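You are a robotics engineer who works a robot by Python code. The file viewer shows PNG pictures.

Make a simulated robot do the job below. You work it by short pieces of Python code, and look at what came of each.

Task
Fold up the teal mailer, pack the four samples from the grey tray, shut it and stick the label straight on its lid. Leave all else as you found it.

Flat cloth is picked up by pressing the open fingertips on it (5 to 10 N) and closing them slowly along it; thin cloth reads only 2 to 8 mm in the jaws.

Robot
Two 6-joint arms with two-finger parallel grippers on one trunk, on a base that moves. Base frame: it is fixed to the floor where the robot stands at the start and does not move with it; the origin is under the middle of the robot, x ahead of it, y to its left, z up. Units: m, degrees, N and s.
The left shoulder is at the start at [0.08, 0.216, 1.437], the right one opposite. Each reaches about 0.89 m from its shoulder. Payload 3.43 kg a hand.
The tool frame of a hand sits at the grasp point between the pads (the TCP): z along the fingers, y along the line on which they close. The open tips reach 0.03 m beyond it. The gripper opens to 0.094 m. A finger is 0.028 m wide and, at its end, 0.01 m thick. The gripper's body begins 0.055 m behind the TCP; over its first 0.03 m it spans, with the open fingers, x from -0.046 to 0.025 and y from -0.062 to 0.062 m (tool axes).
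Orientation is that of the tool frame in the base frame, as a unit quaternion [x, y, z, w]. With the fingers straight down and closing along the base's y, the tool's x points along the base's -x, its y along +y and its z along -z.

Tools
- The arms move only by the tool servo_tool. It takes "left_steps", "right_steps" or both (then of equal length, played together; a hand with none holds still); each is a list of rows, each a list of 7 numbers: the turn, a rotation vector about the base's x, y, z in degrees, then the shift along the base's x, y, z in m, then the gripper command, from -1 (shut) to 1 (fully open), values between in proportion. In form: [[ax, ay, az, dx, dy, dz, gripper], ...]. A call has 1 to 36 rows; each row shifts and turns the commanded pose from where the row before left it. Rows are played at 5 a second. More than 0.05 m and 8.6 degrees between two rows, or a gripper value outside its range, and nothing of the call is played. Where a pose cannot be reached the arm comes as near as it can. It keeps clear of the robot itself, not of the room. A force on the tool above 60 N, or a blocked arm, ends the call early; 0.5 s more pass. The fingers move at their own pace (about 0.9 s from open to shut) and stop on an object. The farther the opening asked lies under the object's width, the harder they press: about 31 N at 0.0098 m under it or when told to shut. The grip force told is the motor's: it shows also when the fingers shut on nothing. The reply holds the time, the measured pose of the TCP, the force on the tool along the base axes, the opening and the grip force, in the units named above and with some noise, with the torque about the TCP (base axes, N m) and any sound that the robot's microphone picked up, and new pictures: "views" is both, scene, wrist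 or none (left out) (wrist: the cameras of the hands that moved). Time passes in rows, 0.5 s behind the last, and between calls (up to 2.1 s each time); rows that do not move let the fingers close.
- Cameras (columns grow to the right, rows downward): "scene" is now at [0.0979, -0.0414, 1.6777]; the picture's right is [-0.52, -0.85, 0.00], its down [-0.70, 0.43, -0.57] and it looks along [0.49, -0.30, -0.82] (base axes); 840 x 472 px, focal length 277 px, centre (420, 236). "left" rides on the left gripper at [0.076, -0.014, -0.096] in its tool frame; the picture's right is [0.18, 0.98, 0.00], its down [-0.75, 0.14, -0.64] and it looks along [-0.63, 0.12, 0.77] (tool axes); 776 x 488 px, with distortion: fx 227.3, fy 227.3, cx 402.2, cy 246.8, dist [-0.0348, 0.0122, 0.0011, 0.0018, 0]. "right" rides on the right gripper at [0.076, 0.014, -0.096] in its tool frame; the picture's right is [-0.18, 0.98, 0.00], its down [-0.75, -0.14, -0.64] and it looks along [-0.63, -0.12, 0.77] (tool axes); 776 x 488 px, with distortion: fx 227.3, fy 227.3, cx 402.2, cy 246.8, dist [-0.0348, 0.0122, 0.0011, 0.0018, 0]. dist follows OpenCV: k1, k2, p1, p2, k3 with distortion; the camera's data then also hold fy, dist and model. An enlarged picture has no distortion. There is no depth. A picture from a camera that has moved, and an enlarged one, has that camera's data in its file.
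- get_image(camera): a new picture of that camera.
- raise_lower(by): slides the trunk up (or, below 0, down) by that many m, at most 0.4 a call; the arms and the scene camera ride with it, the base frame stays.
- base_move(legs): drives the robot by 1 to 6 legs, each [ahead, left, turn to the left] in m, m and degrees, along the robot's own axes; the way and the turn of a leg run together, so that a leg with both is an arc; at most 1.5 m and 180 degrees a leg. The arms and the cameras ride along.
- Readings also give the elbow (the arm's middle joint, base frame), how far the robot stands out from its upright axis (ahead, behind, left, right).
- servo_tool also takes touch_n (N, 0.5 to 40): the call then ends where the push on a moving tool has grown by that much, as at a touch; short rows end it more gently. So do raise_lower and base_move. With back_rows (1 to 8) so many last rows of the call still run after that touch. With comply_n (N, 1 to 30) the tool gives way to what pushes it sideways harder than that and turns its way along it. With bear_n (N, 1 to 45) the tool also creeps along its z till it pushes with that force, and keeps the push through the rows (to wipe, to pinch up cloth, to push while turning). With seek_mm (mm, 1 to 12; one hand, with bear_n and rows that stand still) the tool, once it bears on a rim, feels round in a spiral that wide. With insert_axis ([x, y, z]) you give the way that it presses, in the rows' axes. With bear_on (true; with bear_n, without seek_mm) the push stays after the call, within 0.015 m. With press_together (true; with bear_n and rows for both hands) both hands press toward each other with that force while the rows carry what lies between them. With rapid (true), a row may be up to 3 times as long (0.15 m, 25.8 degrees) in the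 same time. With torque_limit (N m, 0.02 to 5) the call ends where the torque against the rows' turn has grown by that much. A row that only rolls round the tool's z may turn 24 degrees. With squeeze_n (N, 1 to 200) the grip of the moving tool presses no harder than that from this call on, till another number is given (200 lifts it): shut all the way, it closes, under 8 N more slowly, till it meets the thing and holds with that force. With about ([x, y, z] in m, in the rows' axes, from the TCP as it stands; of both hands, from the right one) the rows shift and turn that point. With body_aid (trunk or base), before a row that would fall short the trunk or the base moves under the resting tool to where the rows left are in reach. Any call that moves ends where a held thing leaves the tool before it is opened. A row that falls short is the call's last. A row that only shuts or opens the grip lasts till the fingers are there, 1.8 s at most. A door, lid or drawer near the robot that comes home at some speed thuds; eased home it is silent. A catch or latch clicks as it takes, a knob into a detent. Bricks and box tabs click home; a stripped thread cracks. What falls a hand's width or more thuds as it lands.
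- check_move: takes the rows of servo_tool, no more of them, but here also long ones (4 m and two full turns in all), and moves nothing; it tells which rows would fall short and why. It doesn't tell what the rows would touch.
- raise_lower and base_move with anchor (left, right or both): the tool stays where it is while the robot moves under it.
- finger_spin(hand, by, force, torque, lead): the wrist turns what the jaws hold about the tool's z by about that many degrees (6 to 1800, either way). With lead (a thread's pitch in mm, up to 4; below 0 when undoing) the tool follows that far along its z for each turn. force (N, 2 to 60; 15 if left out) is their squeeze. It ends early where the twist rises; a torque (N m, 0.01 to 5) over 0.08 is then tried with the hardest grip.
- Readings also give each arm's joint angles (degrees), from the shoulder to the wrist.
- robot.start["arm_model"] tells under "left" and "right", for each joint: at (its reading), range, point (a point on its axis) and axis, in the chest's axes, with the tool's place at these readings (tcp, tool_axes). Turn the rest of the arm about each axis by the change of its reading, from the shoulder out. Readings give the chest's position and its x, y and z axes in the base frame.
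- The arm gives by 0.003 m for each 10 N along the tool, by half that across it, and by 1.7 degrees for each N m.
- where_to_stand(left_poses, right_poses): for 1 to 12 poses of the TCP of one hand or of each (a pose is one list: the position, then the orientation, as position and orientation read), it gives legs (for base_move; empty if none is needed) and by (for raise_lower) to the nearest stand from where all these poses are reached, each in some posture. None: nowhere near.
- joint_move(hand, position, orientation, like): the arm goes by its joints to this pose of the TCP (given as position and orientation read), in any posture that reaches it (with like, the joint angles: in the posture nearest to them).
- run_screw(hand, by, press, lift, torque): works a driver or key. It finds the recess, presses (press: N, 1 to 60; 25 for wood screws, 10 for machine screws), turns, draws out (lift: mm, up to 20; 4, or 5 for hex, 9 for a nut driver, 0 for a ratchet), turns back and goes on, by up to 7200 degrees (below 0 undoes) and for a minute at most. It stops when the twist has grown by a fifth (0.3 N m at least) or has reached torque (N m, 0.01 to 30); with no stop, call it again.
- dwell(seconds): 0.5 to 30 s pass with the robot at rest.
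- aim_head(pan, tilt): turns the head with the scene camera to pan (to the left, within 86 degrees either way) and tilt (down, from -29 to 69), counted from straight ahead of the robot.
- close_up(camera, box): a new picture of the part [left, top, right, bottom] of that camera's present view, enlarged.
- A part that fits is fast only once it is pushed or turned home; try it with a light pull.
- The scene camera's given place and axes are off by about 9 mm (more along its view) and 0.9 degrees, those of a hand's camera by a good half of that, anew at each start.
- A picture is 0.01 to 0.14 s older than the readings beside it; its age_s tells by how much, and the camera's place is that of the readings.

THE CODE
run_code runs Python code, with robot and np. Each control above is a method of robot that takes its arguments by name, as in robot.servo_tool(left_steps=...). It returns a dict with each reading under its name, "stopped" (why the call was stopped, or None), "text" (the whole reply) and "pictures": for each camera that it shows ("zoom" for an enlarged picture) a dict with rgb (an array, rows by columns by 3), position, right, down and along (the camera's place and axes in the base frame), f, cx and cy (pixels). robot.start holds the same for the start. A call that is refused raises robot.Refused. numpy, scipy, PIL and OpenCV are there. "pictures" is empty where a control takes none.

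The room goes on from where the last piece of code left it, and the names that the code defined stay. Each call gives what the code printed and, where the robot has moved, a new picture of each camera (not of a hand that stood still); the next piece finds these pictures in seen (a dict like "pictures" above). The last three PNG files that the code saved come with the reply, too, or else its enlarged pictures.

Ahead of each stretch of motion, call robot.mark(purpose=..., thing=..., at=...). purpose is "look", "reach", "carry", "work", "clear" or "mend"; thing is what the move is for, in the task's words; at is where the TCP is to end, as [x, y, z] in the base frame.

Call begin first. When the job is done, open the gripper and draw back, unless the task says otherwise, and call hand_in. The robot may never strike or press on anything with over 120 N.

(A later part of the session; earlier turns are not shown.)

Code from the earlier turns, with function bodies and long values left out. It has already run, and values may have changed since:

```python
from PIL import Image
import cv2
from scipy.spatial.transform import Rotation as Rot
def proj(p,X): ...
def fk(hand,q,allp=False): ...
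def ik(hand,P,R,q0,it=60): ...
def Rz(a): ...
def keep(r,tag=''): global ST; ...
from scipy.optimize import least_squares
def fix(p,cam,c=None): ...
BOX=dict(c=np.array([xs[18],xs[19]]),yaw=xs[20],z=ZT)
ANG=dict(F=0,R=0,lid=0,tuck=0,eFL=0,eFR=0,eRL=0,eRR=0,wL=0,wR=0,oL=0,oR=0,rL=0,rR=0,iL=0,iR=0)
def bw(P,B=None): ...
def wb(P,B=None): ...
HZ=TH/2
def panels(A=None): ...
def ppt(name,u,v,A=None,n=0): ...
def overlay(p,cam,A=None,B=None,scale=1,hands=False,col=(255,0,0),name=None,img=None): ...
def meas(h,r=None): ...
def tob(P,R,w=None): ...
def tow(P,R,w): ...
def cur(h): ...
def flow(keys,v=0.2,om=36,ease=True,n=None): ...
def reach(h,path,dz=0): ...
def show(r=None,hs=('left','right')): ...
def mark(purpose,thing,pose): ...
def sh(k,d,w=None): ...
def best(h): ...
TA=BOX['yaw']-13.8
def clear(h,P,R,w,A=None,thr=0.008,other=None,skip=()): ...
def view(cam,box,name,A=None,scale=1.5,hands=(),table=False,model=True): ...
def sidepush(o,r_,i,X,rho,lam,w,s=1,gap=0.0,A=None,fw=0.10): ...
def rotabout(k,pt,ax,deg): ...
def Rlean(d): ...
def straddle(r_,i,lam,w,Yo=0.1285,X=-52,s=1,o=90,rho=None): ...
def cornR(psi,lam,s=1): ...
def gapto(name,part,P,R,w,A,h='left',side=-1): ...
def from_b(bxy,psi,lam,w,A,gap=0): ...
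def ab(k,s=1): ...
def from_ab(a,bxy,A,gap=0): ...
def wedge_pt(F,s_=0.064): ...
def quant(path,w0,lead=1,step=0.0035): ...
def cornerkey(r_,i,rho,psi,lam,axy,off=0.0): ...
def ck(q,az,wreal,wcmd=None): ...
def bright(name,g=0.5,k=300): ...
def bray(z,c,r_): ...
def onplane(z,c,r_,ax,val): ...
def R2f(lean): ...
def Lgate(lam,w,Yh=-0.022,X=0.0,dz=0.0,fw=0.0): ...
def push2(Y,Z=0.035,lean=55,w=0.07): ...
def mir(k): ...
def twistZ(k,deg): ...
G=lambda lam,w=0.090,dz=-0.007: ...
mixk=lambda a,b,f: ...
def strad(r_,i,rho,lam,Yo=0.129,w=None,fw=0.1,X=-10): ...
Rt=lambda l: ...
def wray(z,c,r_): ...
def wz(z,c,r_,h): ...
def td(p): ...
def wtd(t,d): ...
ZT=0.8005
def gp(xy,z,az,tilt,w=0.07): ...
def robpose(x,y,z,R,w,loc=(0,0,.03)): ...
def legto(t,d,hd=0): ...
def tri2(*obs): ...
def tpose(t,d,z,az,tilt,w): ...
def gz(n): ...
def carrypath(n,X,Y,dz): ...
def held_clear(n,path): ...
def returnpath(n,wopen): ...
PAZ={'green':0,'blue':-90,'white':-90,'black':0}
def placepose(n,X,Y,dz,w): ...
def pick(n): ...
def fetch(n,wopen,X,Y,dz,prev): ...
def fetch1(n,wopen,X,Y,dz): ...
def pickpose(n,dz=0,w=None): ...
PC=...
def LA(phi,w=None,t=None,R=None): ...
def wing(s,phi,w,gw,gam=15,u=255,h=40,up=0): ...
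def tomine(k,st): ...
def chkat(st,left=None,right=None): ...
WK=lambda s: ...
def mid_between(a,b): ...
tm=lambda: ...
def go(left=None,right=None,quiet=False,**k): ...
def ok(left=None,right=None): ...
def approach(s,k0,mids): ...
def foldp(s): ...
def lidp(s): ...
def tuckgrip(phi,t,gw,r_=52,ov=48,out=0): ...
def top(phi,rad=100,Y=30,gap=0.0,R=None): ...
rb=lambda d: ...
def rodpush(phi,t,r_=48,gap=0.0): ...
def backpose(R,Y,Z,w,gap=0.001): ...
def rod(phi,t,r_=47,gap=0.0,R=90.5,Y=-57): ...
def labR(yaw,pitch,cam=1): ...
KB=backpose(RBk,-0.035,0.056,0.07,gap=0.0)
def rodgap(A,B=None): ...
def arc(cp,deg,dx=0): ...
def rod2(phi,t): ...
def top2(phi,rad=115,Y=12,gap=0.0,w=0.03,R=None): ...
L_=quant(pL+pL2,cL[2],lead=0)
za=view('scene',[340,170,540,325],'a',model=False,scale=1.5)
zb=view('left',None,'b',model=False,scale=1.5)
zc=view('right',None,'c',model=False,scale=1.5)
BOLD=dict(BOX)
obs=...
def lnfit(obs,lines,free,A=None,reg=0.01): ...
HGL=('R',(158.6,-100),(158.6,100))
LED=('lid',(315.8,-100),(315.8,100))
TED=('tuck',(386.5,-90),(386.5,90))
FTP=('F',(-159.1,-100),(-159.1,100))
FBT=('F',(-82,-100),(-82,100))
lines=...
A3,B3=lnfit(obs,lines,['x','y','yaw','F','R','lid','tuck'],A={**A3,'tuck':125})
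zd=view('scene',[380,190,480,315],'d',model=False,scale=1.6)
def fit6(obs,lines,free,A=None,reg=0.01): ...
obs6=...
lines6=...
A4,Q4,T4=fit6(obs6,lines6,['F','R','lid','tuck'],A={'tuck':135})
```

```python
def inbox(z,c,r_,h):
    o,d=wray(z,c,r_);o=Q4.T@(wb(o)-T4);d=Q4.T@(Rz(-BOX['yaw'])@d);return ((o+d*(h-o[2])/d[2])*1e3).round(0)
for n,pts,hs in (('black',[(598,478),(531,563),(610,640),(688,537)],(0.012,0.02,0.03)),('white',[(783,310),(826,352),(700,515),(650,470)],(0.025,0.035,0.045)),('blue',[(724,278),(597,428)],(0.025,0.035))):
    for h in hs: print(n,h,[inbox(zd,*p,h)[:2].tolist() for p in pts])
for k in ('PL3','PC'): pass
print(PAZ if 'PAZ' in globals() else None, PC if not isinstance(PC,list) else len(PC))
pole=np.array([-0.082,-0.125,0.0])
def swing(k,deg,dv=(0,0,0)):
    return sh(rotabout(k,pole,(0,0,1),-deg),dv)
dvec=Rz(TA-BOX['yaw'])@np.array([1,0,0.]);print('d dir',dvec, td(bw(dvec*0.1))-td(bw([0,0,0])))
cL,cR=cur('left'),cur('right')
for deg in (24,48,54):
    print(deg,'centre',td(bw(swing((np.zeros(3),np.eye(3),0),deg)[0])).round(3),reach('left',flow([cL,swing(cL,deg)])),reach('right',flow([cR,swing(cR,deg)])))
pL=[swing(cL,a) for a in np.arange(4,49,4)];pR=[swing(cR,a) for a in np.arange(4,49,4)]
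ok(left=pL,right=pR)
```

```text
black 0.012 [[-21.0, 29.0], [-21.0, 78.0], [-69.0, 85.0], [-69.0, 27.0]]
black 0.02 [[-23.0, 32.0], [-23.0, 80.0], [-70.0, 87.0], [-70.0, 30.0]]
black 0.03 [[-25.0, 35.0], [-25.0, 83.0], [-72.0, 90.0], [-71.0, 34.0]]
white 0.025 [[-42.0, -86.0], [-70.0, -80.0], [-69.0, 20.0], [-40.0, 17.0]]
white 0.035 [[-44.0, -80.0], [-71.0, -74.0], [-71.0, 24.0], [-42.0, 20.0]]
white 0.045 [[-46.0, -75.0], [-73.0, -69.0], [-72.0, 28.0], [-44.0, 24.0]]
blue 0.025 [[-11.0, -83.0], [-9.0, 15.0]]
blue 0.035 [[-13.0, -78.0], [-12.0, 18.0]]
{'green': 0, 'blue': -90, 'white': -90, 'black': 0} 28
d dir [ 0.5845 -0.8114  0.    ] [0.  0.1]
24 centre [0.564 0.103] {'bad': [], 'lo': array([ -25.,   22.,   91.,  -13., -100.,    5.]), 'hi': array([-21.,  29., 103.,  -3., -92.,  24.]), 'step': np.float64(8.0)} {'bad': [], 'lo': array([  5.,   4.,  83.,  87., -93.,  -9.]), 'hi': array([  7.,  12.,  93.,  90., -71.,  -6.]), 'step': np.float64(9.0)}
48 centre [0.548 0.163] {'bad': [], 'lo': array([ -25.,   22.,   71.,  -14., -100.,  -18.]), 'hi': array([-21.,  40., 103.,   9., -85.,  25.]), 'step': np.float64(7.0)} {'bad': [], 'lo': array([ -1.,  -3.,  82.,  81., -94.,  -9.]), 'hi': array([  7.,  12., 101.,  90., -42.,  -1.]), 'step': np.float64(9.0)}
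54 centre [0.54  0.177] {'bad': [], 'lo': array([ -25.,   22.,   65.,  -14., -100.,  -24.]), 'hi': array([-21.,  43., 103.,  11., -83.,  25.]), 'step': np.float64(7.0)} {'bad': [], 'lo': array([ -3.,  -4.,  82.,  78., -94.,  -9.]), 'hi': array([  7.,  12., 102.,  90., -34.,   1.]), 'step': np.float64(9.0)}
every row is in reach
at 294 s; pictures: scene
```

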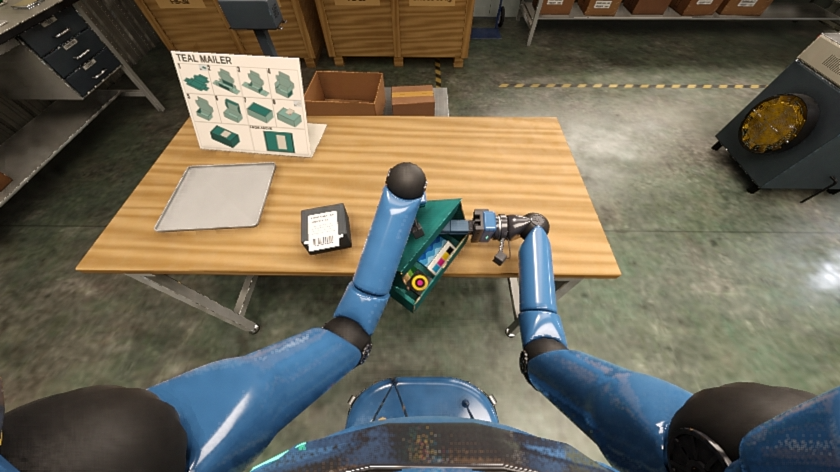

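```python
def boxmove(k,sw,ti,dv=(0,0,0)):
    """rigid move of a pose held with the box: level it, tip about the rear bottom edge, swing about the pole"""
    k=rotabout(k,(-0.082,0,0),(0,1,0),min(ti,3.7))
    if ti>3.7: k=rotabout(k,(0.0835,0,0),(0,1,0),ti-3.7)
    return swing(k,sw,dv)
for sw in (25,32,40,48):
  for ti in (30,38,45):
    pl=[boxmove(cL,s_,0) for s_ in np.linspace(0,sw,5)]+[boxmove(cL,sw,t_) for t_ in np.linspace(0,ti,7)]
    pr=[boxmove(cR,s_,0) for s_ in np.linspace(0,sw,5)]+[boxmove(cR,sw,t_) for t_ in np.linspace(0,ti,7)]
    a=reach('left',pl);b=reach('right',pr)
    print(sw,ti,a['bad'],a['lo'],a['hi'],b['bad'],b['lo'],b['hi'])
  print('   corners',[td(bw(swing((np.r_[s,0]/1e3,np.eye(3),0),sw)[0])).round(3).tolist() for s in ((-82,-125),(-82,125),(82,125),(82,-125))])
```

```text
25 30 [] [ -25.   21.   52.  -15. -101.    1.] [-10.  49. 104.  21. -92.  27.] [] [ -1.   4.  81.  59. -97.  -9.] [  7.  19.  97.  90. -70.  37.]
25 38 [] [ -25.   21.   28.  -15. -101.   -3.] [ -8.  60. 104.  26. -90.  27.] [] [ -3.   4.  81.  54. -97.  -9.] [  7.  24.  97.  90. -70.  44.]
25 45 [(11, 22.5)] [ -25.   21.    2.  -15. -101.   -9.] [ -7.  71. 104.  29. -82.  27.] [] [ -4.   4.  81.  50. -97.  -9.] [  7.  30.  97.  90. -70.  49.]
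   corners [[0.415, 0.095], [0.633, -0.027], [0.713, 0.116], [0.495, 0.238]]
32 30 [] [ -25.   21.   32.  -15. -101.   -7.] [-12.  59. 104.  21. -88.  27.] [] [ -1.   1.  81.  55. -97.  -9.] [  7.  17. 100.  90. -62.  41.]
32 38 [(11, 24.2)] [ -25.   21.   22.  -15. -101.   -9.] [-10.  63. 104.  25. -85.  27.] [] [ -2.   1.  81.  51. -97.  -9.] [  7.  23. 100.  90. -62.  48.]
32 45 [(10, 22.1), (11, 52.9)] [ -25.   21.    2.  -15. -101.  -13.] [ -9.  73. 104.  27. -79.  27.] [] [ -4.   1.  81.  48. -97.  -9.] [  7.  29.  99.  90. -62.  53.]
   corners [[0.415, 0.095], [0.646, 0.001], [0.708, 0.152], [0.477, 0.247]]
40 30 [(11, 22.4)] [ -25.   21.   19.  -15. -101.  -16.] [-14.  66. 104.  21. -80.  27.] [] [ -1.  -1.  81.  50. -97.  -9.] [  7.  16. 102.  90. -52.  46.]
40 38 [(10, 26.1), (11, 51.4)] [ -25.   21.   12.  -15. -101.  -17.] [-12.  69. 104.  24. -77.  27.] [] [ -2.  -1.  81.  46. -97.  -9.] [  7.  22. 102.  90. -52.  53.]
40 45 [(9, 21.7), (10, 54.1), (11, 86.5)] [ -25.   21.    4.  -15. -101.  -18.] [-11.  73. 104.  25. -77.  27.] [] [ -3.  -1.  81.  44. -97.  -9.] [  7.  28. 102.  90. -52.  58.]
   corners [[0.415, 0.095], [0.657, 0.034], [0.698, 0.193], [0.455, 0.254]]
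48 30 [(9, 3.9), (10, 28.2), (11, 50.3)] [ -25.   21.   17.  -15. -101.  -23.] [-16.  67. 104.  20. -77.  27.] [] [ -2.  -3.  81.  44. -97.  -9.] [  7.  14. 104.  90. -42.  52.]
48 38 [(9, 29.3), (10, 57.5), (11, 85.8)] [ -25.   21.   18.  -15. -101.  -23.] [-14.  67. 104.  22. -76.  27.] [] [ -2.  -3.  81.  41. -97.  -9.] [  7.  20. 104.  90. -42.  59.]
48 45 [(8, 17.7), (9, 49.9), (10, 82.3), (11, 114.4)] [ -25.   21.   10.  -15. -101.  -23.] [-14.  71. 104.  24. -75.  27.] [] [ -2.  -3.  81.  40. -97.  -9.] [  7.  26. 104.  90. -42.  64.]
   corners [[0.415, 0.095], [0.663, 0.068], [0.681, 0.231], [0.433, 0.258]]
at 294 s; pictures: none, as the robot has not moved
```

```python
CL0,CR0=cur('left'),cur('right')
def ease(a,b,n):
    wv=np.ones(n);wv[0]=wv[-1]=0.45;return a+(b-a)*np.cumsum(wv)/wv.sum()
SW=27
def rrel(f): return rotabout(CR0,pole,(0,0,1),-5*f)
pL=[boxmove(CL0,s_,0) for s_ in ease(0,SW,8)];pR=[boxmove(rrel(s_/SW),s_,0) for s_ in ease(0,SW,8)]
def fitview(sw,ti,names='ac'):
    out=[]
    for cam,box,n in (('scene',[350,160,530,300],'a'),('left',None,'b'),('right',None,'c')):
        z=view(cam,box,n,model=False,scale=1.5);out.append(z)
        im=np.ascontiguousarray(np.array(Image.open(n+'.png')));q=fix(z,cam)
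        O=boxmove((T4,Q4,0),sw,ti)
        for k,(pl,R,t) in panels(A4).items():
            V=pl@R.T+t;V=np.concatenate([np.linspace(V[i],V[(i+1)%len(V)],8) for i in range(len(V))]);W=bw(V@O[1].T+O[0])
            okk=((W-q['position'])@q['along'])>0.25*np.linalg.norm(W-q['position'],axis=1);uv=(proj(q,W)+0.5)*1.5-0.5
            for i in range(len(uv)-1):
                if okk[i] and okk[i+1]: cv2.line(im,tuple((uv[i]*8).astype(int).tolist()),tuple((uv[i+1]*8).astype(int).tolist()),(255,0,0),1,cv2.LINE_AA,3)
        Image.fromarray(im).save(n+'.png')
    return out
print('dispenser',[td(wz(za,*p,ZT+h)).round(3) for p,h in (((186,152),0.07),((228,353),0.0))])
mark('mend','teal mailer (swing it back onto the table)',pL[-1])
if ok(left=pL,right=pR):
    go(left=pL,right=pR)
    ya,yb,yc=fitview(SW,0)
```

```text
dispenser [array([0.772, 0.185]), array([0.746, 0.08 ])]
every row is in reach
left tcp [ 100.3 -139.6  118.5] tip [ 105.2 -152.8   92. ] err [9.1 1.2 0.4] [ 0.3 -1.1  1. ] w 0.0265 fg 0.1 F [24.2 -1.4  2.6] M [ 0.02 -0.59  0.04]
right tcp [ -28.1 -106.1  106.9] tip [   1.8 -104.3  105.7] err [-9.5 -1.7 -4.2] [ 0.3  2.  -1. ] w 0.0 fg 21.9 F [-25.9   1.1  -3.9] M [ 0.04  0.72 -0.54]
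t 295.6 chest z 1.2707 stopped: None ["left joints allow a turn about the tool's z of: [170.0, -170.0]", "right joints allow a turn about the tool's z of: [170.0, -160.0]", 'the left forearm leant on something, up to 11 N', 'stops so far: 1, the hardest at 82 N']
at 296 s; pictures: scene, right, left, a.png, b.png, c.png
```

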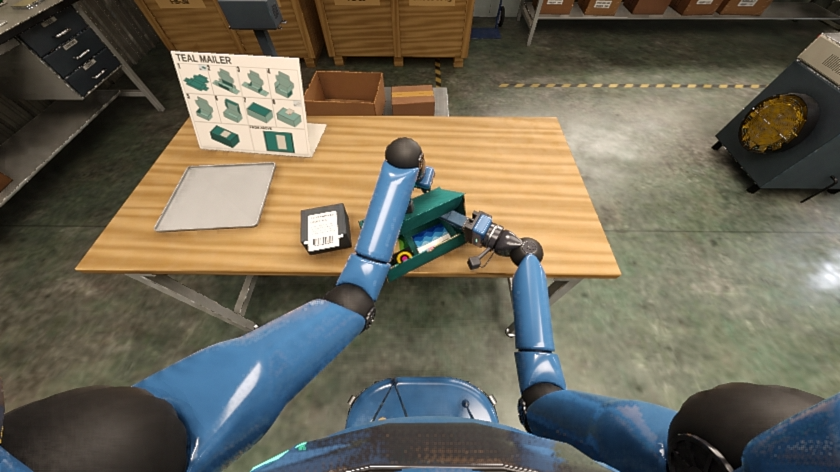

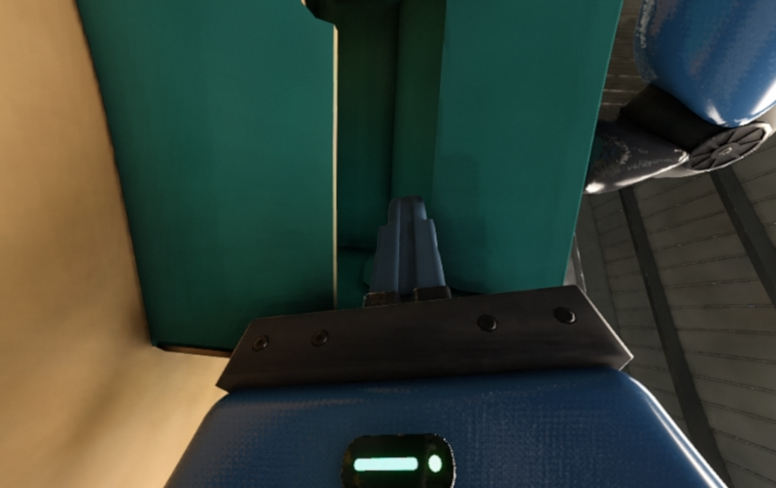

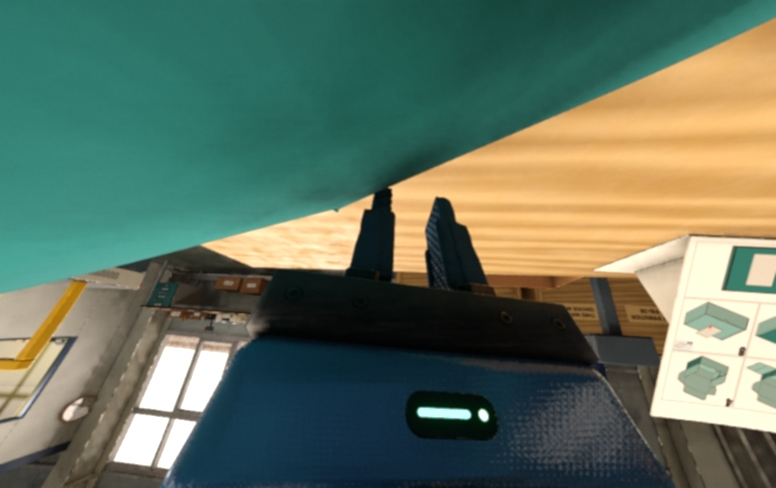

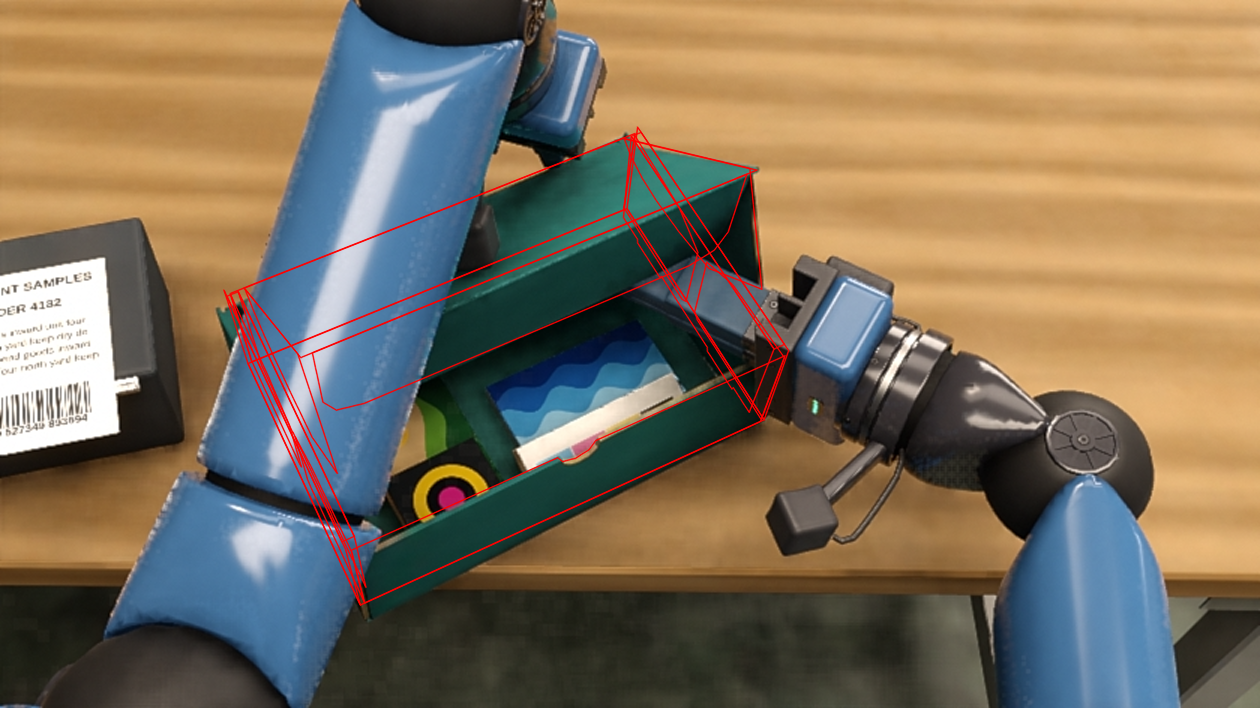

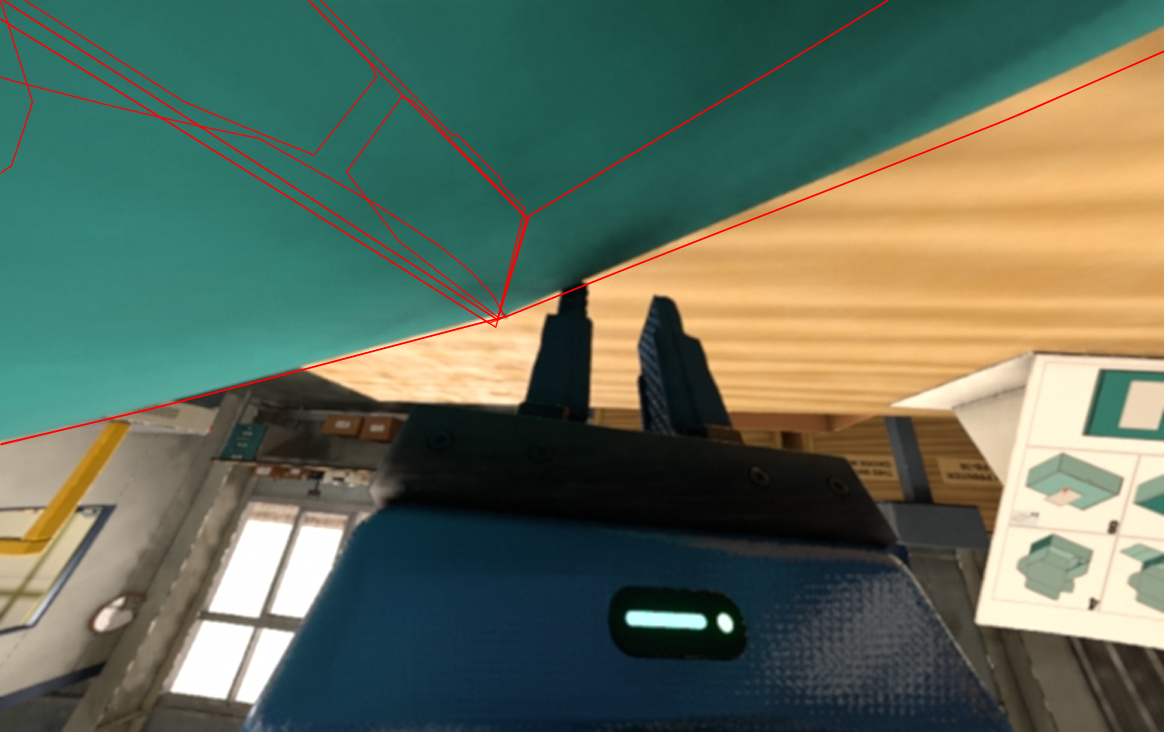

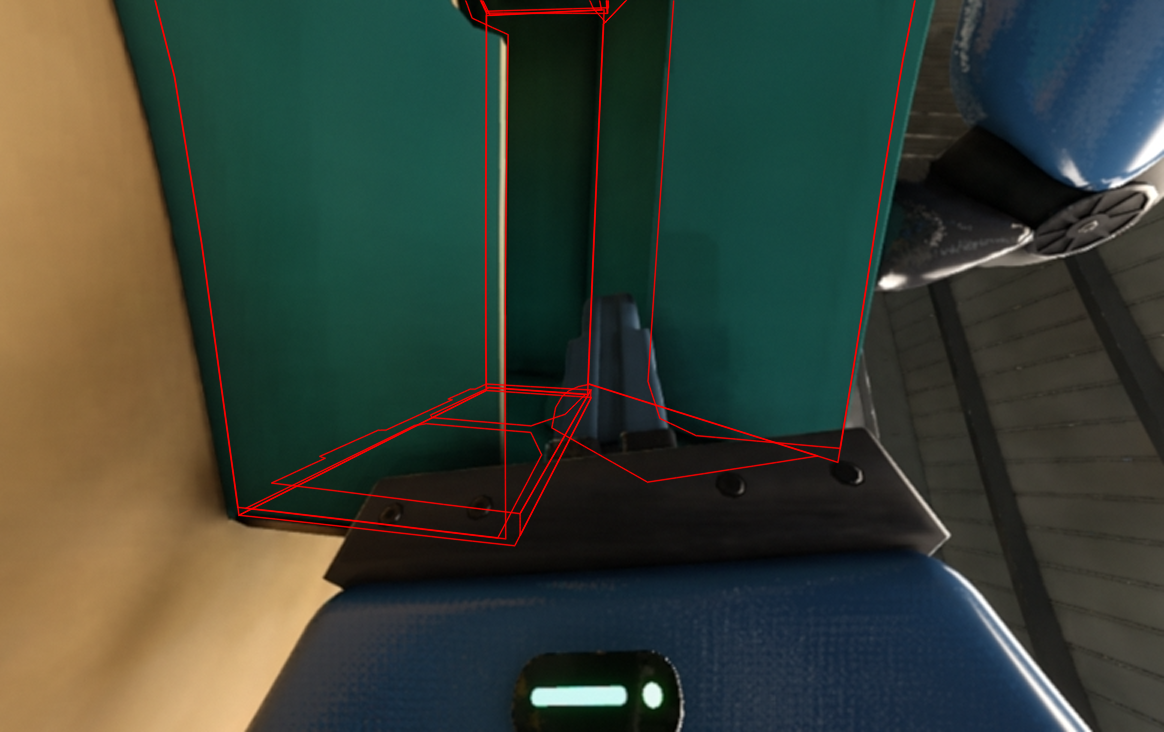

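```python
def armpts(h,k,q=None,dz=0):
    """joint points (box frame) for box-frame pose k"""
    q=np.array(ST[h+'_joint angles']) if q is None else q;M=np.array(ST['chest axes']).T;c=np.array(ST['chest position'])+[0,0,dz]
    P,R,_=tow(*k);q,e=ik(h,M.T@(P-c),M.T@R,q);_,_,pts,_=fk(h,q,True)
    return wb(pts@M.T+c),q,e
def boxcloud(A,O=None):
    out={}
    for k,(pl,R,t) in panels(A).items():
        V=pl@R.T+t;V=np.concatenate([np.linspace(V[i],V[(i+1)%len(V)],25) for i in range(len(V))])
        out[k]=V if O is None else V@O[1].T+O[0]
    return out
def segd(X,a,b):
    t=np.clip((X-a)@(b-a)/((b-a)@(b-a)),0,1);return np.linalg.norm(X-a-t[:,None]*(b-a),axis=1)
def armgap(h,k,A,O=None,q=None,dz=0):
    pts,q,e=armpts(h,k,q,dz);C=boxcloud(A,O);best_=(9,None)
    for n,V in C.items():
        for nm,(a,b) in (('elb',(pts[3],pts[4])),('fore',(pts[4],pts[5]))):
            d=segd(V,a,b).min()
            if d<best_[0]: best_=(d,nm+'-'+n)
    return round(best_[0]*1e3),best_[1],round(min(pts[3][2],pts[4][2])*1e3),q
for s_ in (0,9,18,27):
    print('sw',s_,armgap('left',boxmove(CL0,s_,0),A4,boxmove((T4,Q4,0),s_,0))[:3])
print('meas',armgap('left',tob(*meas('left')),A4,boxmove((T4,Q4,0),27,0))[:3])
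for t_ in (4,10,20,30,38):
    print('tilt',t_,armgap('left',boxmove(CL0,27,t_),A4,boxmove((T4,Q4,0),27,t_))[:3],armgap('right',boxmove(rrel(1),27,t_),A4,boxmove((T4,Q4,0),27,t_))[:3])
# the path of the mishap, against the box as it stood
BNOW=dict(BOX);BOX.update(BOLD)
for k in [KB]+L_: print('mishap',armgap('left',k,LA(71.5,89,99))[:3])
BOX.update(BNOW)
```

```text
sw 0 (40, 'fore-wL', 145)
sw 9 (29, 'fore-lid', 153)
sw 18 (34, 'fore-lid', 164)
sw 27 (51, 'fore-tuck', 177)
meas (50, 'fore-lid', 178)
tilt 4 (51, 'fore-tuck', 184) (142, 'fore-oR', 89)
tilt 10 (46, 'fore-tuck', 199) (142, 'fore-oR', 100)
tilt 20 (43, 'fore-lid', 227) (142, 'fore-oR', 120)
tilt 30 (48, 'fore-tuck', 252) (142, 'fore-oR', 134)
tilt 38 (79, 'fore-tuck', 312) (142, 'fore-oR', 151)
mishap (149, 'fore-lid', 273)
mishap (158, 'fore-tuck', 280)
mishap (154, 'fore-lid', 270)
mishap (147, 'fore-lid', 233)
mishap (153, 'fore-tuck', 204)
mishap (166, 'fore-lid', 180)
mishap (181, 'fore-tuck', 162)
mishap (184, 'fore-lid', 155)
mishap (183, 'fore-lid', 154)
mishap (181, 'fore-tuck', 151)
mishap (178, 'fore-lid', 148)
mishap (174, 'fore-tuck', 146)
mishap (172, 'fore-tuck', 145)
at 296 s; pictures: none, as the robot has not moved
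```

```python
O=boxmove((T4,Q4,0),27,0);c=bw(O[0]);BOX.update(c=c[:2],yaw=BOX['yaw']-27);ANG.update(A4)
obs7=[(ya,368,618,'oL',-82,125.2),(ya,218,309,'oL',82,204.3),(ya,758,168,'lid',315.8,-114.9),(ya,579,462,'F',-148.3,0),(ya,627,134,'oR',82,-204.3),(ya,763,422,'oR',-82,-125.2),
(yc,228,517,'F',-82,-122.8),(yc,503,38,'F',-159.1,-10.8),(yb,505,316,'oR',82,-204.3)]
lines7=[(yb,1164,28)+HGL,(yb,600,273)+HGL,(yc,598,40)+HGL,(yc,586,280)+HGL,(yc,932,5)+LED,(yc,848,420)+LED,(yc,665,5)+TED,(yc,646,320)+TED,(yc,503,100)+FTP,(yc,501,450)+FTP,(yc,118,10)+FBT,(yc,218,470)+FBT,(ya,500,346)+TED,(ya,500,270)+LED,(yb,5,435,'lid',(158.6,-114.9),(315.8,-114.9))]
A5,Q5,T5=fit6(obs7,lines7,['F','R','lid','tuck'])
for s in ((-82,-125),(-82,125),(82,125),(82,-125),(0,0)):
    p=bw(Q5@np.r_[s,0]/1e3+T5);print(s,td(p).round(3),round((p[2]-ZT)*1e3,1))
for h in ('left','right'):
    P,R,w=tob(*meas(h));P=wb(best(h));print(h,clear(h,Q5.T@(P-T5),Q5.T@R,w,A=A5,thr=0.015))
print(armgap('left',tob(*meas('left')),A5,(T5,Q5))[:3])
r=robot.check_move(left_steps=[[0,0,0,0,0,0,-0.36]]);show()
```

```text
T [-5.5  2.9  3.2] rot [-0.2 -2.9  2.1] {'F': 91.1, 'R': 90.7, 'lid': 46.1, 'tuck': 138.5} res [1.  2.  1.9 0.4 1.1 0.6 2.2 0.7 1.2] [-1.5 -1.2  0.7  0.8 -2.6 -3.1  3.2  1.2 -0.   0.2  0.6  0.4 -0.2 -3.9 -1.6]
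(-82, -125) [0.416 0.096] -0.4
(-82, 125) [ 0.634 -0.027] -1.3
(82, 125) [0.714 0.116] 6.9
(82, -125) [0.496 0.238] 7.8
(0, 0) [0.565 0.106] 3.2
left {'fm-R': 0.4, 'fm-lid': -1.0, 'body-lid': 9.2, 'cam-lid': -1.1, 'cam-tuck': 2.3}
right {'fp-tuck': -1.0, 'fp-wR': 2.9, 'fm-F': 12.7, 'fm-tuck': 8.6, 'fm-wR': 3.7, 'fm-rR': 14.1, 'fm-iR': 15.0, 'body-F': 0.5, 'body-eFR': 0.5, 'body-oR': -1.0, 'body-rR': 1.7, 'body-iR': 4.1}
(46, 'fore-tuck', 178)
left tcp [ 85.4 -56.  118.5] tip [ 95.8 -65.5  92. ] err [7.6 5.2 0.4] [ 0.8 -0.8  1. ] w 0.0265 fg 0.1 F [22.2  9.7  2.6] M [ 0.29 -0.51  0.04]
right tcp [-44.2 -84.4 106.9] tip [-18.3 -69.3 105.7] err [-7.7 -5.8 -4.2] [-0.6  2.  -1. ] w 0.0 fg 21.9 F [-23.5 -10.8  -3.9] M [-0.29  0.67 -0.54]
t 295.6 chest z 1.2707 stopped: None ["left joints allow a turn about the tool's z of: [170.0, -170.0]", "right joints allow a turn about the tool's z of: [170.0, -160.0]", 'the left forearm leant on something, up to 11 N', 'stops so far: 1, the hardest at 82 N']
at 296 s; pictures: scene
```

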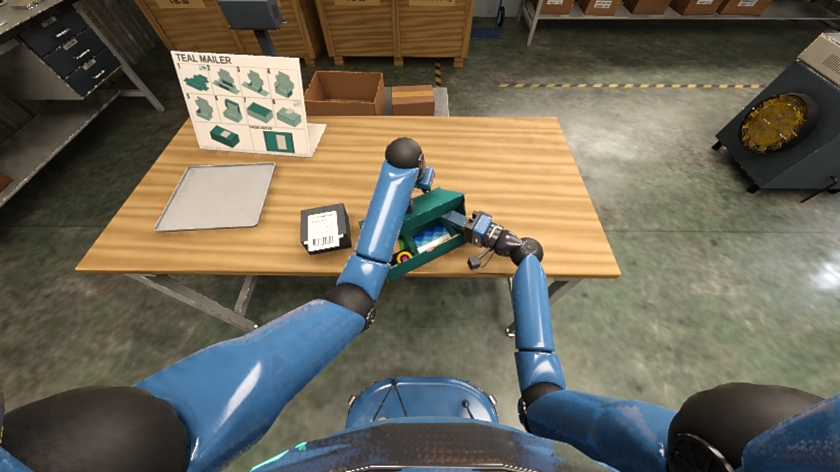

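```python
c=bw(T5);BOX.update(c=c[:2],yaw=BOX['yaw']+2.1);ANG.update(A5)
O0=(np.array([0,0,T5[2]]),Rz(-2.1)@Q5,0)
CL1,CR1=cur('left'),cur('right')
dvec=Rz(TA-BOX['yaw'])@np.array([1,0,0.]);tvec=Rz(TA-BOX['yaw'])@np.array([0,1,0.])
def bm(k,sw,ti,dd=0,dt=0):
    k=rotabout(k,(-0.082,0,0),(0,1,0),min(ti,2.9))
    if ti>2.9: k=rotabout(k,(0.0835,0,0),(0,1,0),ti-2.9)
    return swing(k,sw,dvec*dd+tvec*dt)
for ti in (5,12,20,28,36,44):
    for sw in (0,8,16):
        row=[]
        for dd in (0.015,0,-0.02,-0.04,-0.06):
            k=bm(CL1,sw,ti,dd);g=armgap('left',k,A5,bm(O0,sw,ti,dd));e=armpts('left',k)[2]
            row.append((dd,g[0],int(g[3][3])) if e<5e-4 else (dd,'x'))
        print(ti,sw,row)
```

```text
5 0 [(0.015, 50, 79), (0, 45, 83), (-0.02, 39, 88), (-0.04, 34, 93), (-0.06, 28, 97)]
5 8 [(0.015, 65, 72), (0, 60, 76), (-0.02, 54, 82), (-0.04, 48, 87), (-0.06, 43, 92)]
5 16 [(0.015, 77, 63), (0, 72, 68), (-0.02, 66, 74), (-0.04, 60, 80), (-0.06, 54, 85)]
12 0 [(0.015, 46, 72), (0, 40, 76), (-0.02, 34, 82), (-0.04, 27, 87), (-0.06, 21, 92)]
12 8 [(0.015, 62, 62), (0, 56, 67), (-0.02, 49, 73), (-0.04, 42, 79), (-0.06, 36, 85)]
12 16 [(0.015, 77, 50), (0, 70, 57), (-0.02, 62, 64), (-0.04, 55, 71), (-0.06, 49, 77)]
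20 0 [(0.015, 45, 61), (0, 38, 66), (-0.02, 30, 73), (-0.04, 23, 79), (-0.06, 16, 84)]
20 8 [(0.015, 65, 46), (0, 57, 54), (-0.02, 48, 62), (-0.04, 39, 69), (-0.06, 32, 75)]
20 16 [(0.015, 93, 20), (0, 77, 36), (-0.02, 64, 48), (-0.04, 55, 57), (-0.06, 47, 65)]
28 0 [(0.015, 51, 45), (0, 42, 53), (-0.02, 31, 61), (-0.04, 22, 68), (-0.06, 14, 75)]
28 8 [(0.015, 'x'), (0, 69, 31), (-0.02, 53, 45), (-0.04, 41, 55), (-0.06, 32, 63)]
28 16 [(0.015, 'x'), (0, 'x'), (-0.02, 'x'), (-0.04, 63, 37), (-0.06, 50, 49)]
36 0 [(0.015, 'x'), (0, 57, 31), (-0.02, 39, 45), (-0.04, 26, 55), (-0.06, 16, 63)]
36 8 [(0.015, 'x'), (0, 'x'), (-0.02, 'x'), (-0.04, 54, 33), (-0.06, 38, 46)]
36 16 [(0.015, 'x'), (0, 'x'), (-0.02, 'x'), (-0.04, 'x'), (-0.06, 'x')]
44 0 [(0.015, 'x'), (0, 'x'), (-0.02, 'x'), (-0.04, 40, 34), (-0.06, 24, 47)]
44 8 [(0.015, 'x'), (0, 'x'), (-0.02, 'x'), (-0.04, 'x'), (-0.06, 'x')]
44 16 [(0.015, 'x'), (0, 'x'), (-0.02, 'x'), (-0.04, 'x'), (-0.06, 'x')]
at 296 s; pictures: none, as the robot has not moved
```

```python
def drawbox(z,n,A,O):
    im=np.ascontiguousarray(np.array(Image.open(n+'.png')));q=fix(z,z['cam']);s=z['scale']
    for k,(pl,R,t) in panels(A).items():
        V=pl@R.T+t;V=np.concatenate([np.linspace(V[i],V[(i+1)%len(V)],8) for i in range(len(V))]);W=bw(V@O[1].T+O[0])
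        okk=((W-q['position'])@q['along'])>0.25*np.linalg.norm(W-q['position'],axis=1);uv=(proj(q,W)+0.5)*s-0.5
        for i in range(len(uv)-1):
            if okk[i] and okk[i+1]: cv2.line(im,tuple((uv[i]*8).astype(int).tolist()),tuple((uv[i+1]*8).astype(int).tolist()),(255,0,0),1,cv2.LINE_AA,3)
    Image.fromarray(im).save(n+'.png')
def look(O,A,cams='sr'):
    out=[]
    for key,cam,box,n in (('s','scene',[350,150,530,290],'a'),('l','left',None,'b'),('r','right',None,'c')):
        if key in cams: z=view(cam,box,n,model=False,scale=1.5);drawbox(z,n,A,O);out.append(z)
    return out
prof=[(2,0.7,0.001),(5,2.9,0.003),(7,6.5,0.005),(8,10.5,0.007),(8,13,0.008),(8,14,0.008)]
pL=[bm(CL1,*p) for p in prof];pR=[bm(CR1,*p) for p in prof]
print([armgap('left',bm(CL1,*p),A5,bm(O0,*p))[0] for p in prof])
mark('mend','teal mailer (tip it so the samples slide off the front wall)',pR[-1])
if ok(left=pL,right=pR):
    go(left=pL,right=pR)
    ya,yc=look(bm(O0,*prof[-1]),A5)
```

```text
[51, 57, 59, 59, 59, 59]
every row is in reach
left tcp [128.8 -93.7 108.9] tip [ 131.  -104.2   80.9] err [7.8 4.2 1.9] [ 0.3 -1.7  0.8] w 0.0266 fg 0.1 F [23.3  3.9  0.8] M [ 0.1  -0.45  0.06]
right tcp [ -1.2 -99.5 123. ] tip [ 26.  -89.1 115.8] err [-8.3 -4.3 -5. ] [-0.1  1.5 -1. ] w 0.0 fg 21.5 F [-24.4  -5.2  -1.4] M [-0.1   0.55 -0.52]
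t 297.2 chest z 1.2708 stopped: None ["left joints allow a turn about the tool's z of: [160.0, -170.0]", "right joints allow a turn about the tool's z of: [140.0, -190.0]", 'stops so far: 1, the hardest at 82 N']
at 297 s; pictures: scene, right, left, a.png, c.png
```

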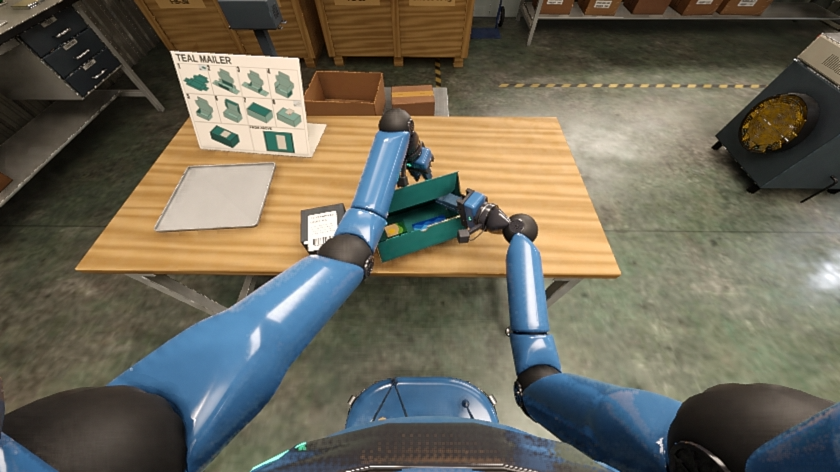

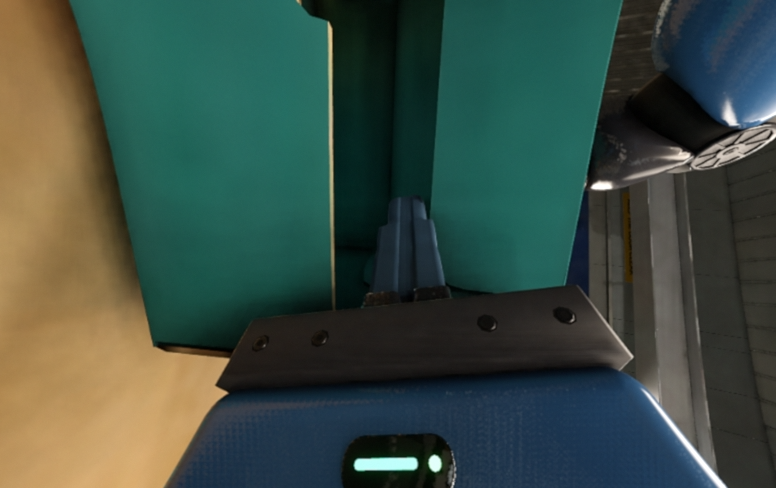

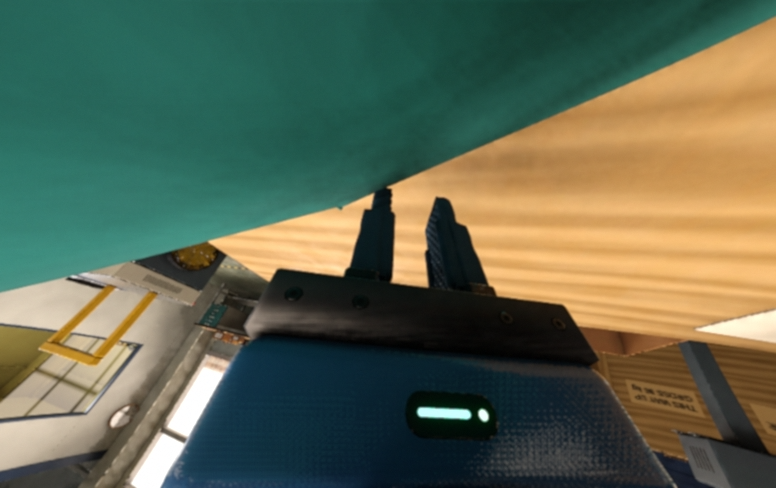

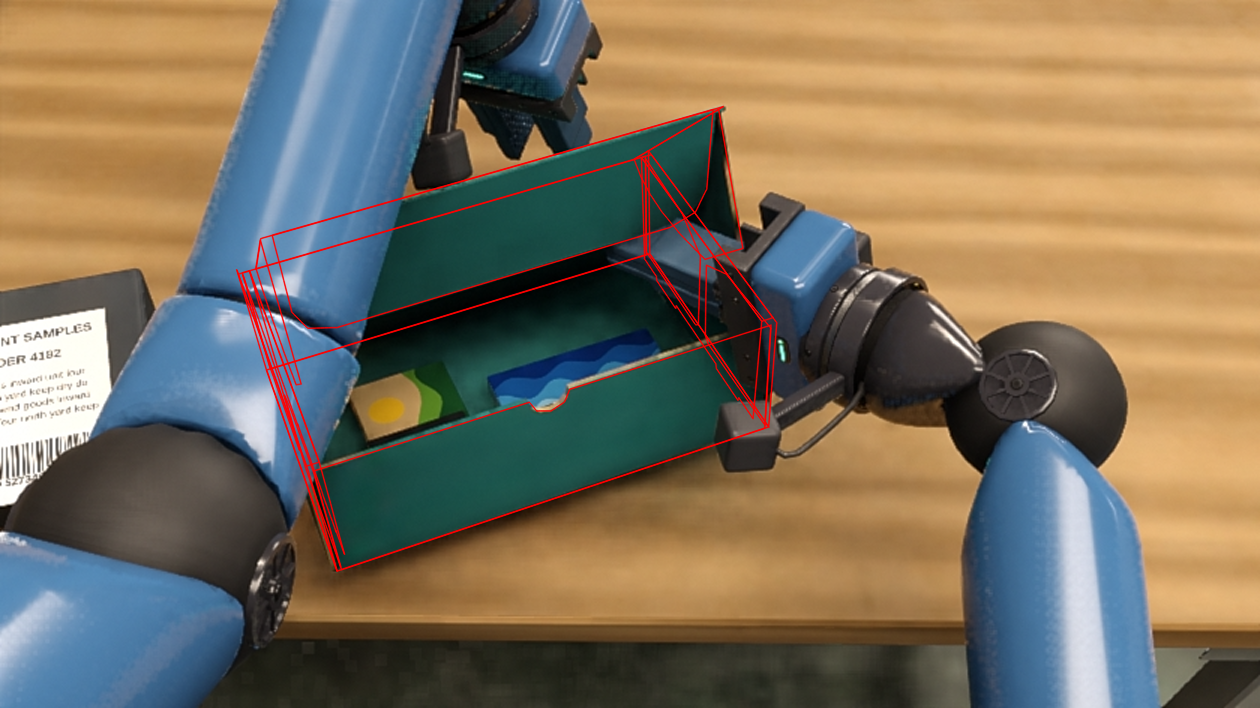

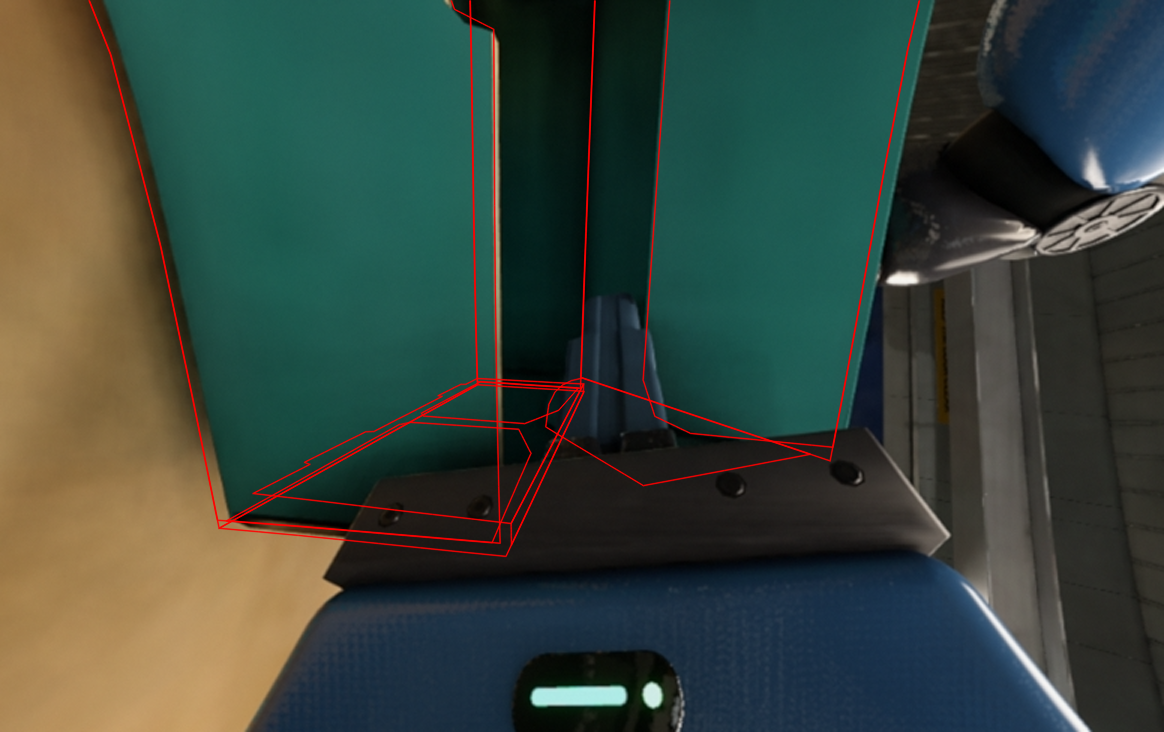

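```python
prof=[(7.7,16,0.009),(7.2,20.5,0.009),(6,25.5,0.006),(4.2,30.5,0.002),(3.3,33,0.0)]
pL=[bm(CL1,*p) for p in prof];pR=[bm(CR1,*p) for p in prof]
print([armgap('left',bm(CL1,*p),A5,bm(O0,*p))[0] for p in prof],reach('left',pL))
mark('mend','teal mailer (tip it so the samples slide off the front wall)',pR[-1])
if ok(left=pL,right=pR):
    go(left=pL,right=pR)
    ya,yc=look(bm(O0,*prof[-1]),A5)
    zd=view('scene',[380,170,480,240],'d',model=False,scale=1.4);bright('d',0.5,300)
```

```text
[59, 60, 61, 62, 64] {'bad': [], 'lo': array([-15.,  47.,  29.,  14., -90.,  -7.]), 'hi': array([-10.,  60.,  58.,  24., -88.,  -7.]), 'step': np.float64(8.0)}
every row is in reach
left tcp [152.6 -75.9  95.9] tip [146.1 -85.7  68.3] err [8.4 4.1 2.6] [ 0.6 -1.   0.5] w 0.0266 fg 0.2 F [25.2  1.7 -3.2] M [ 0.27 -0.29  0.12]
right tcp [ 36.4 -92.  150.6] tip [ 58.9 -79.2 135.4] err [-7.1 -4.6  0.6] [-0.5  1.7 -0.9] w 0.0 fg 21.0 F [-22.2  -3.5   6.9] M [-0.36  0.67 -0.39]
t 298.6 chest z 1.2707 stopped: None ["left joints allow a turn about the tool's z of: [160.0, -180.0]", "right joints allow a turn about the tool's z of: [120.0, -210.0]", 'stops so far: 1, the hardest at 82 N']
at 299 s; pictures: scene, right, left, a.png, c.png, d.png
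```

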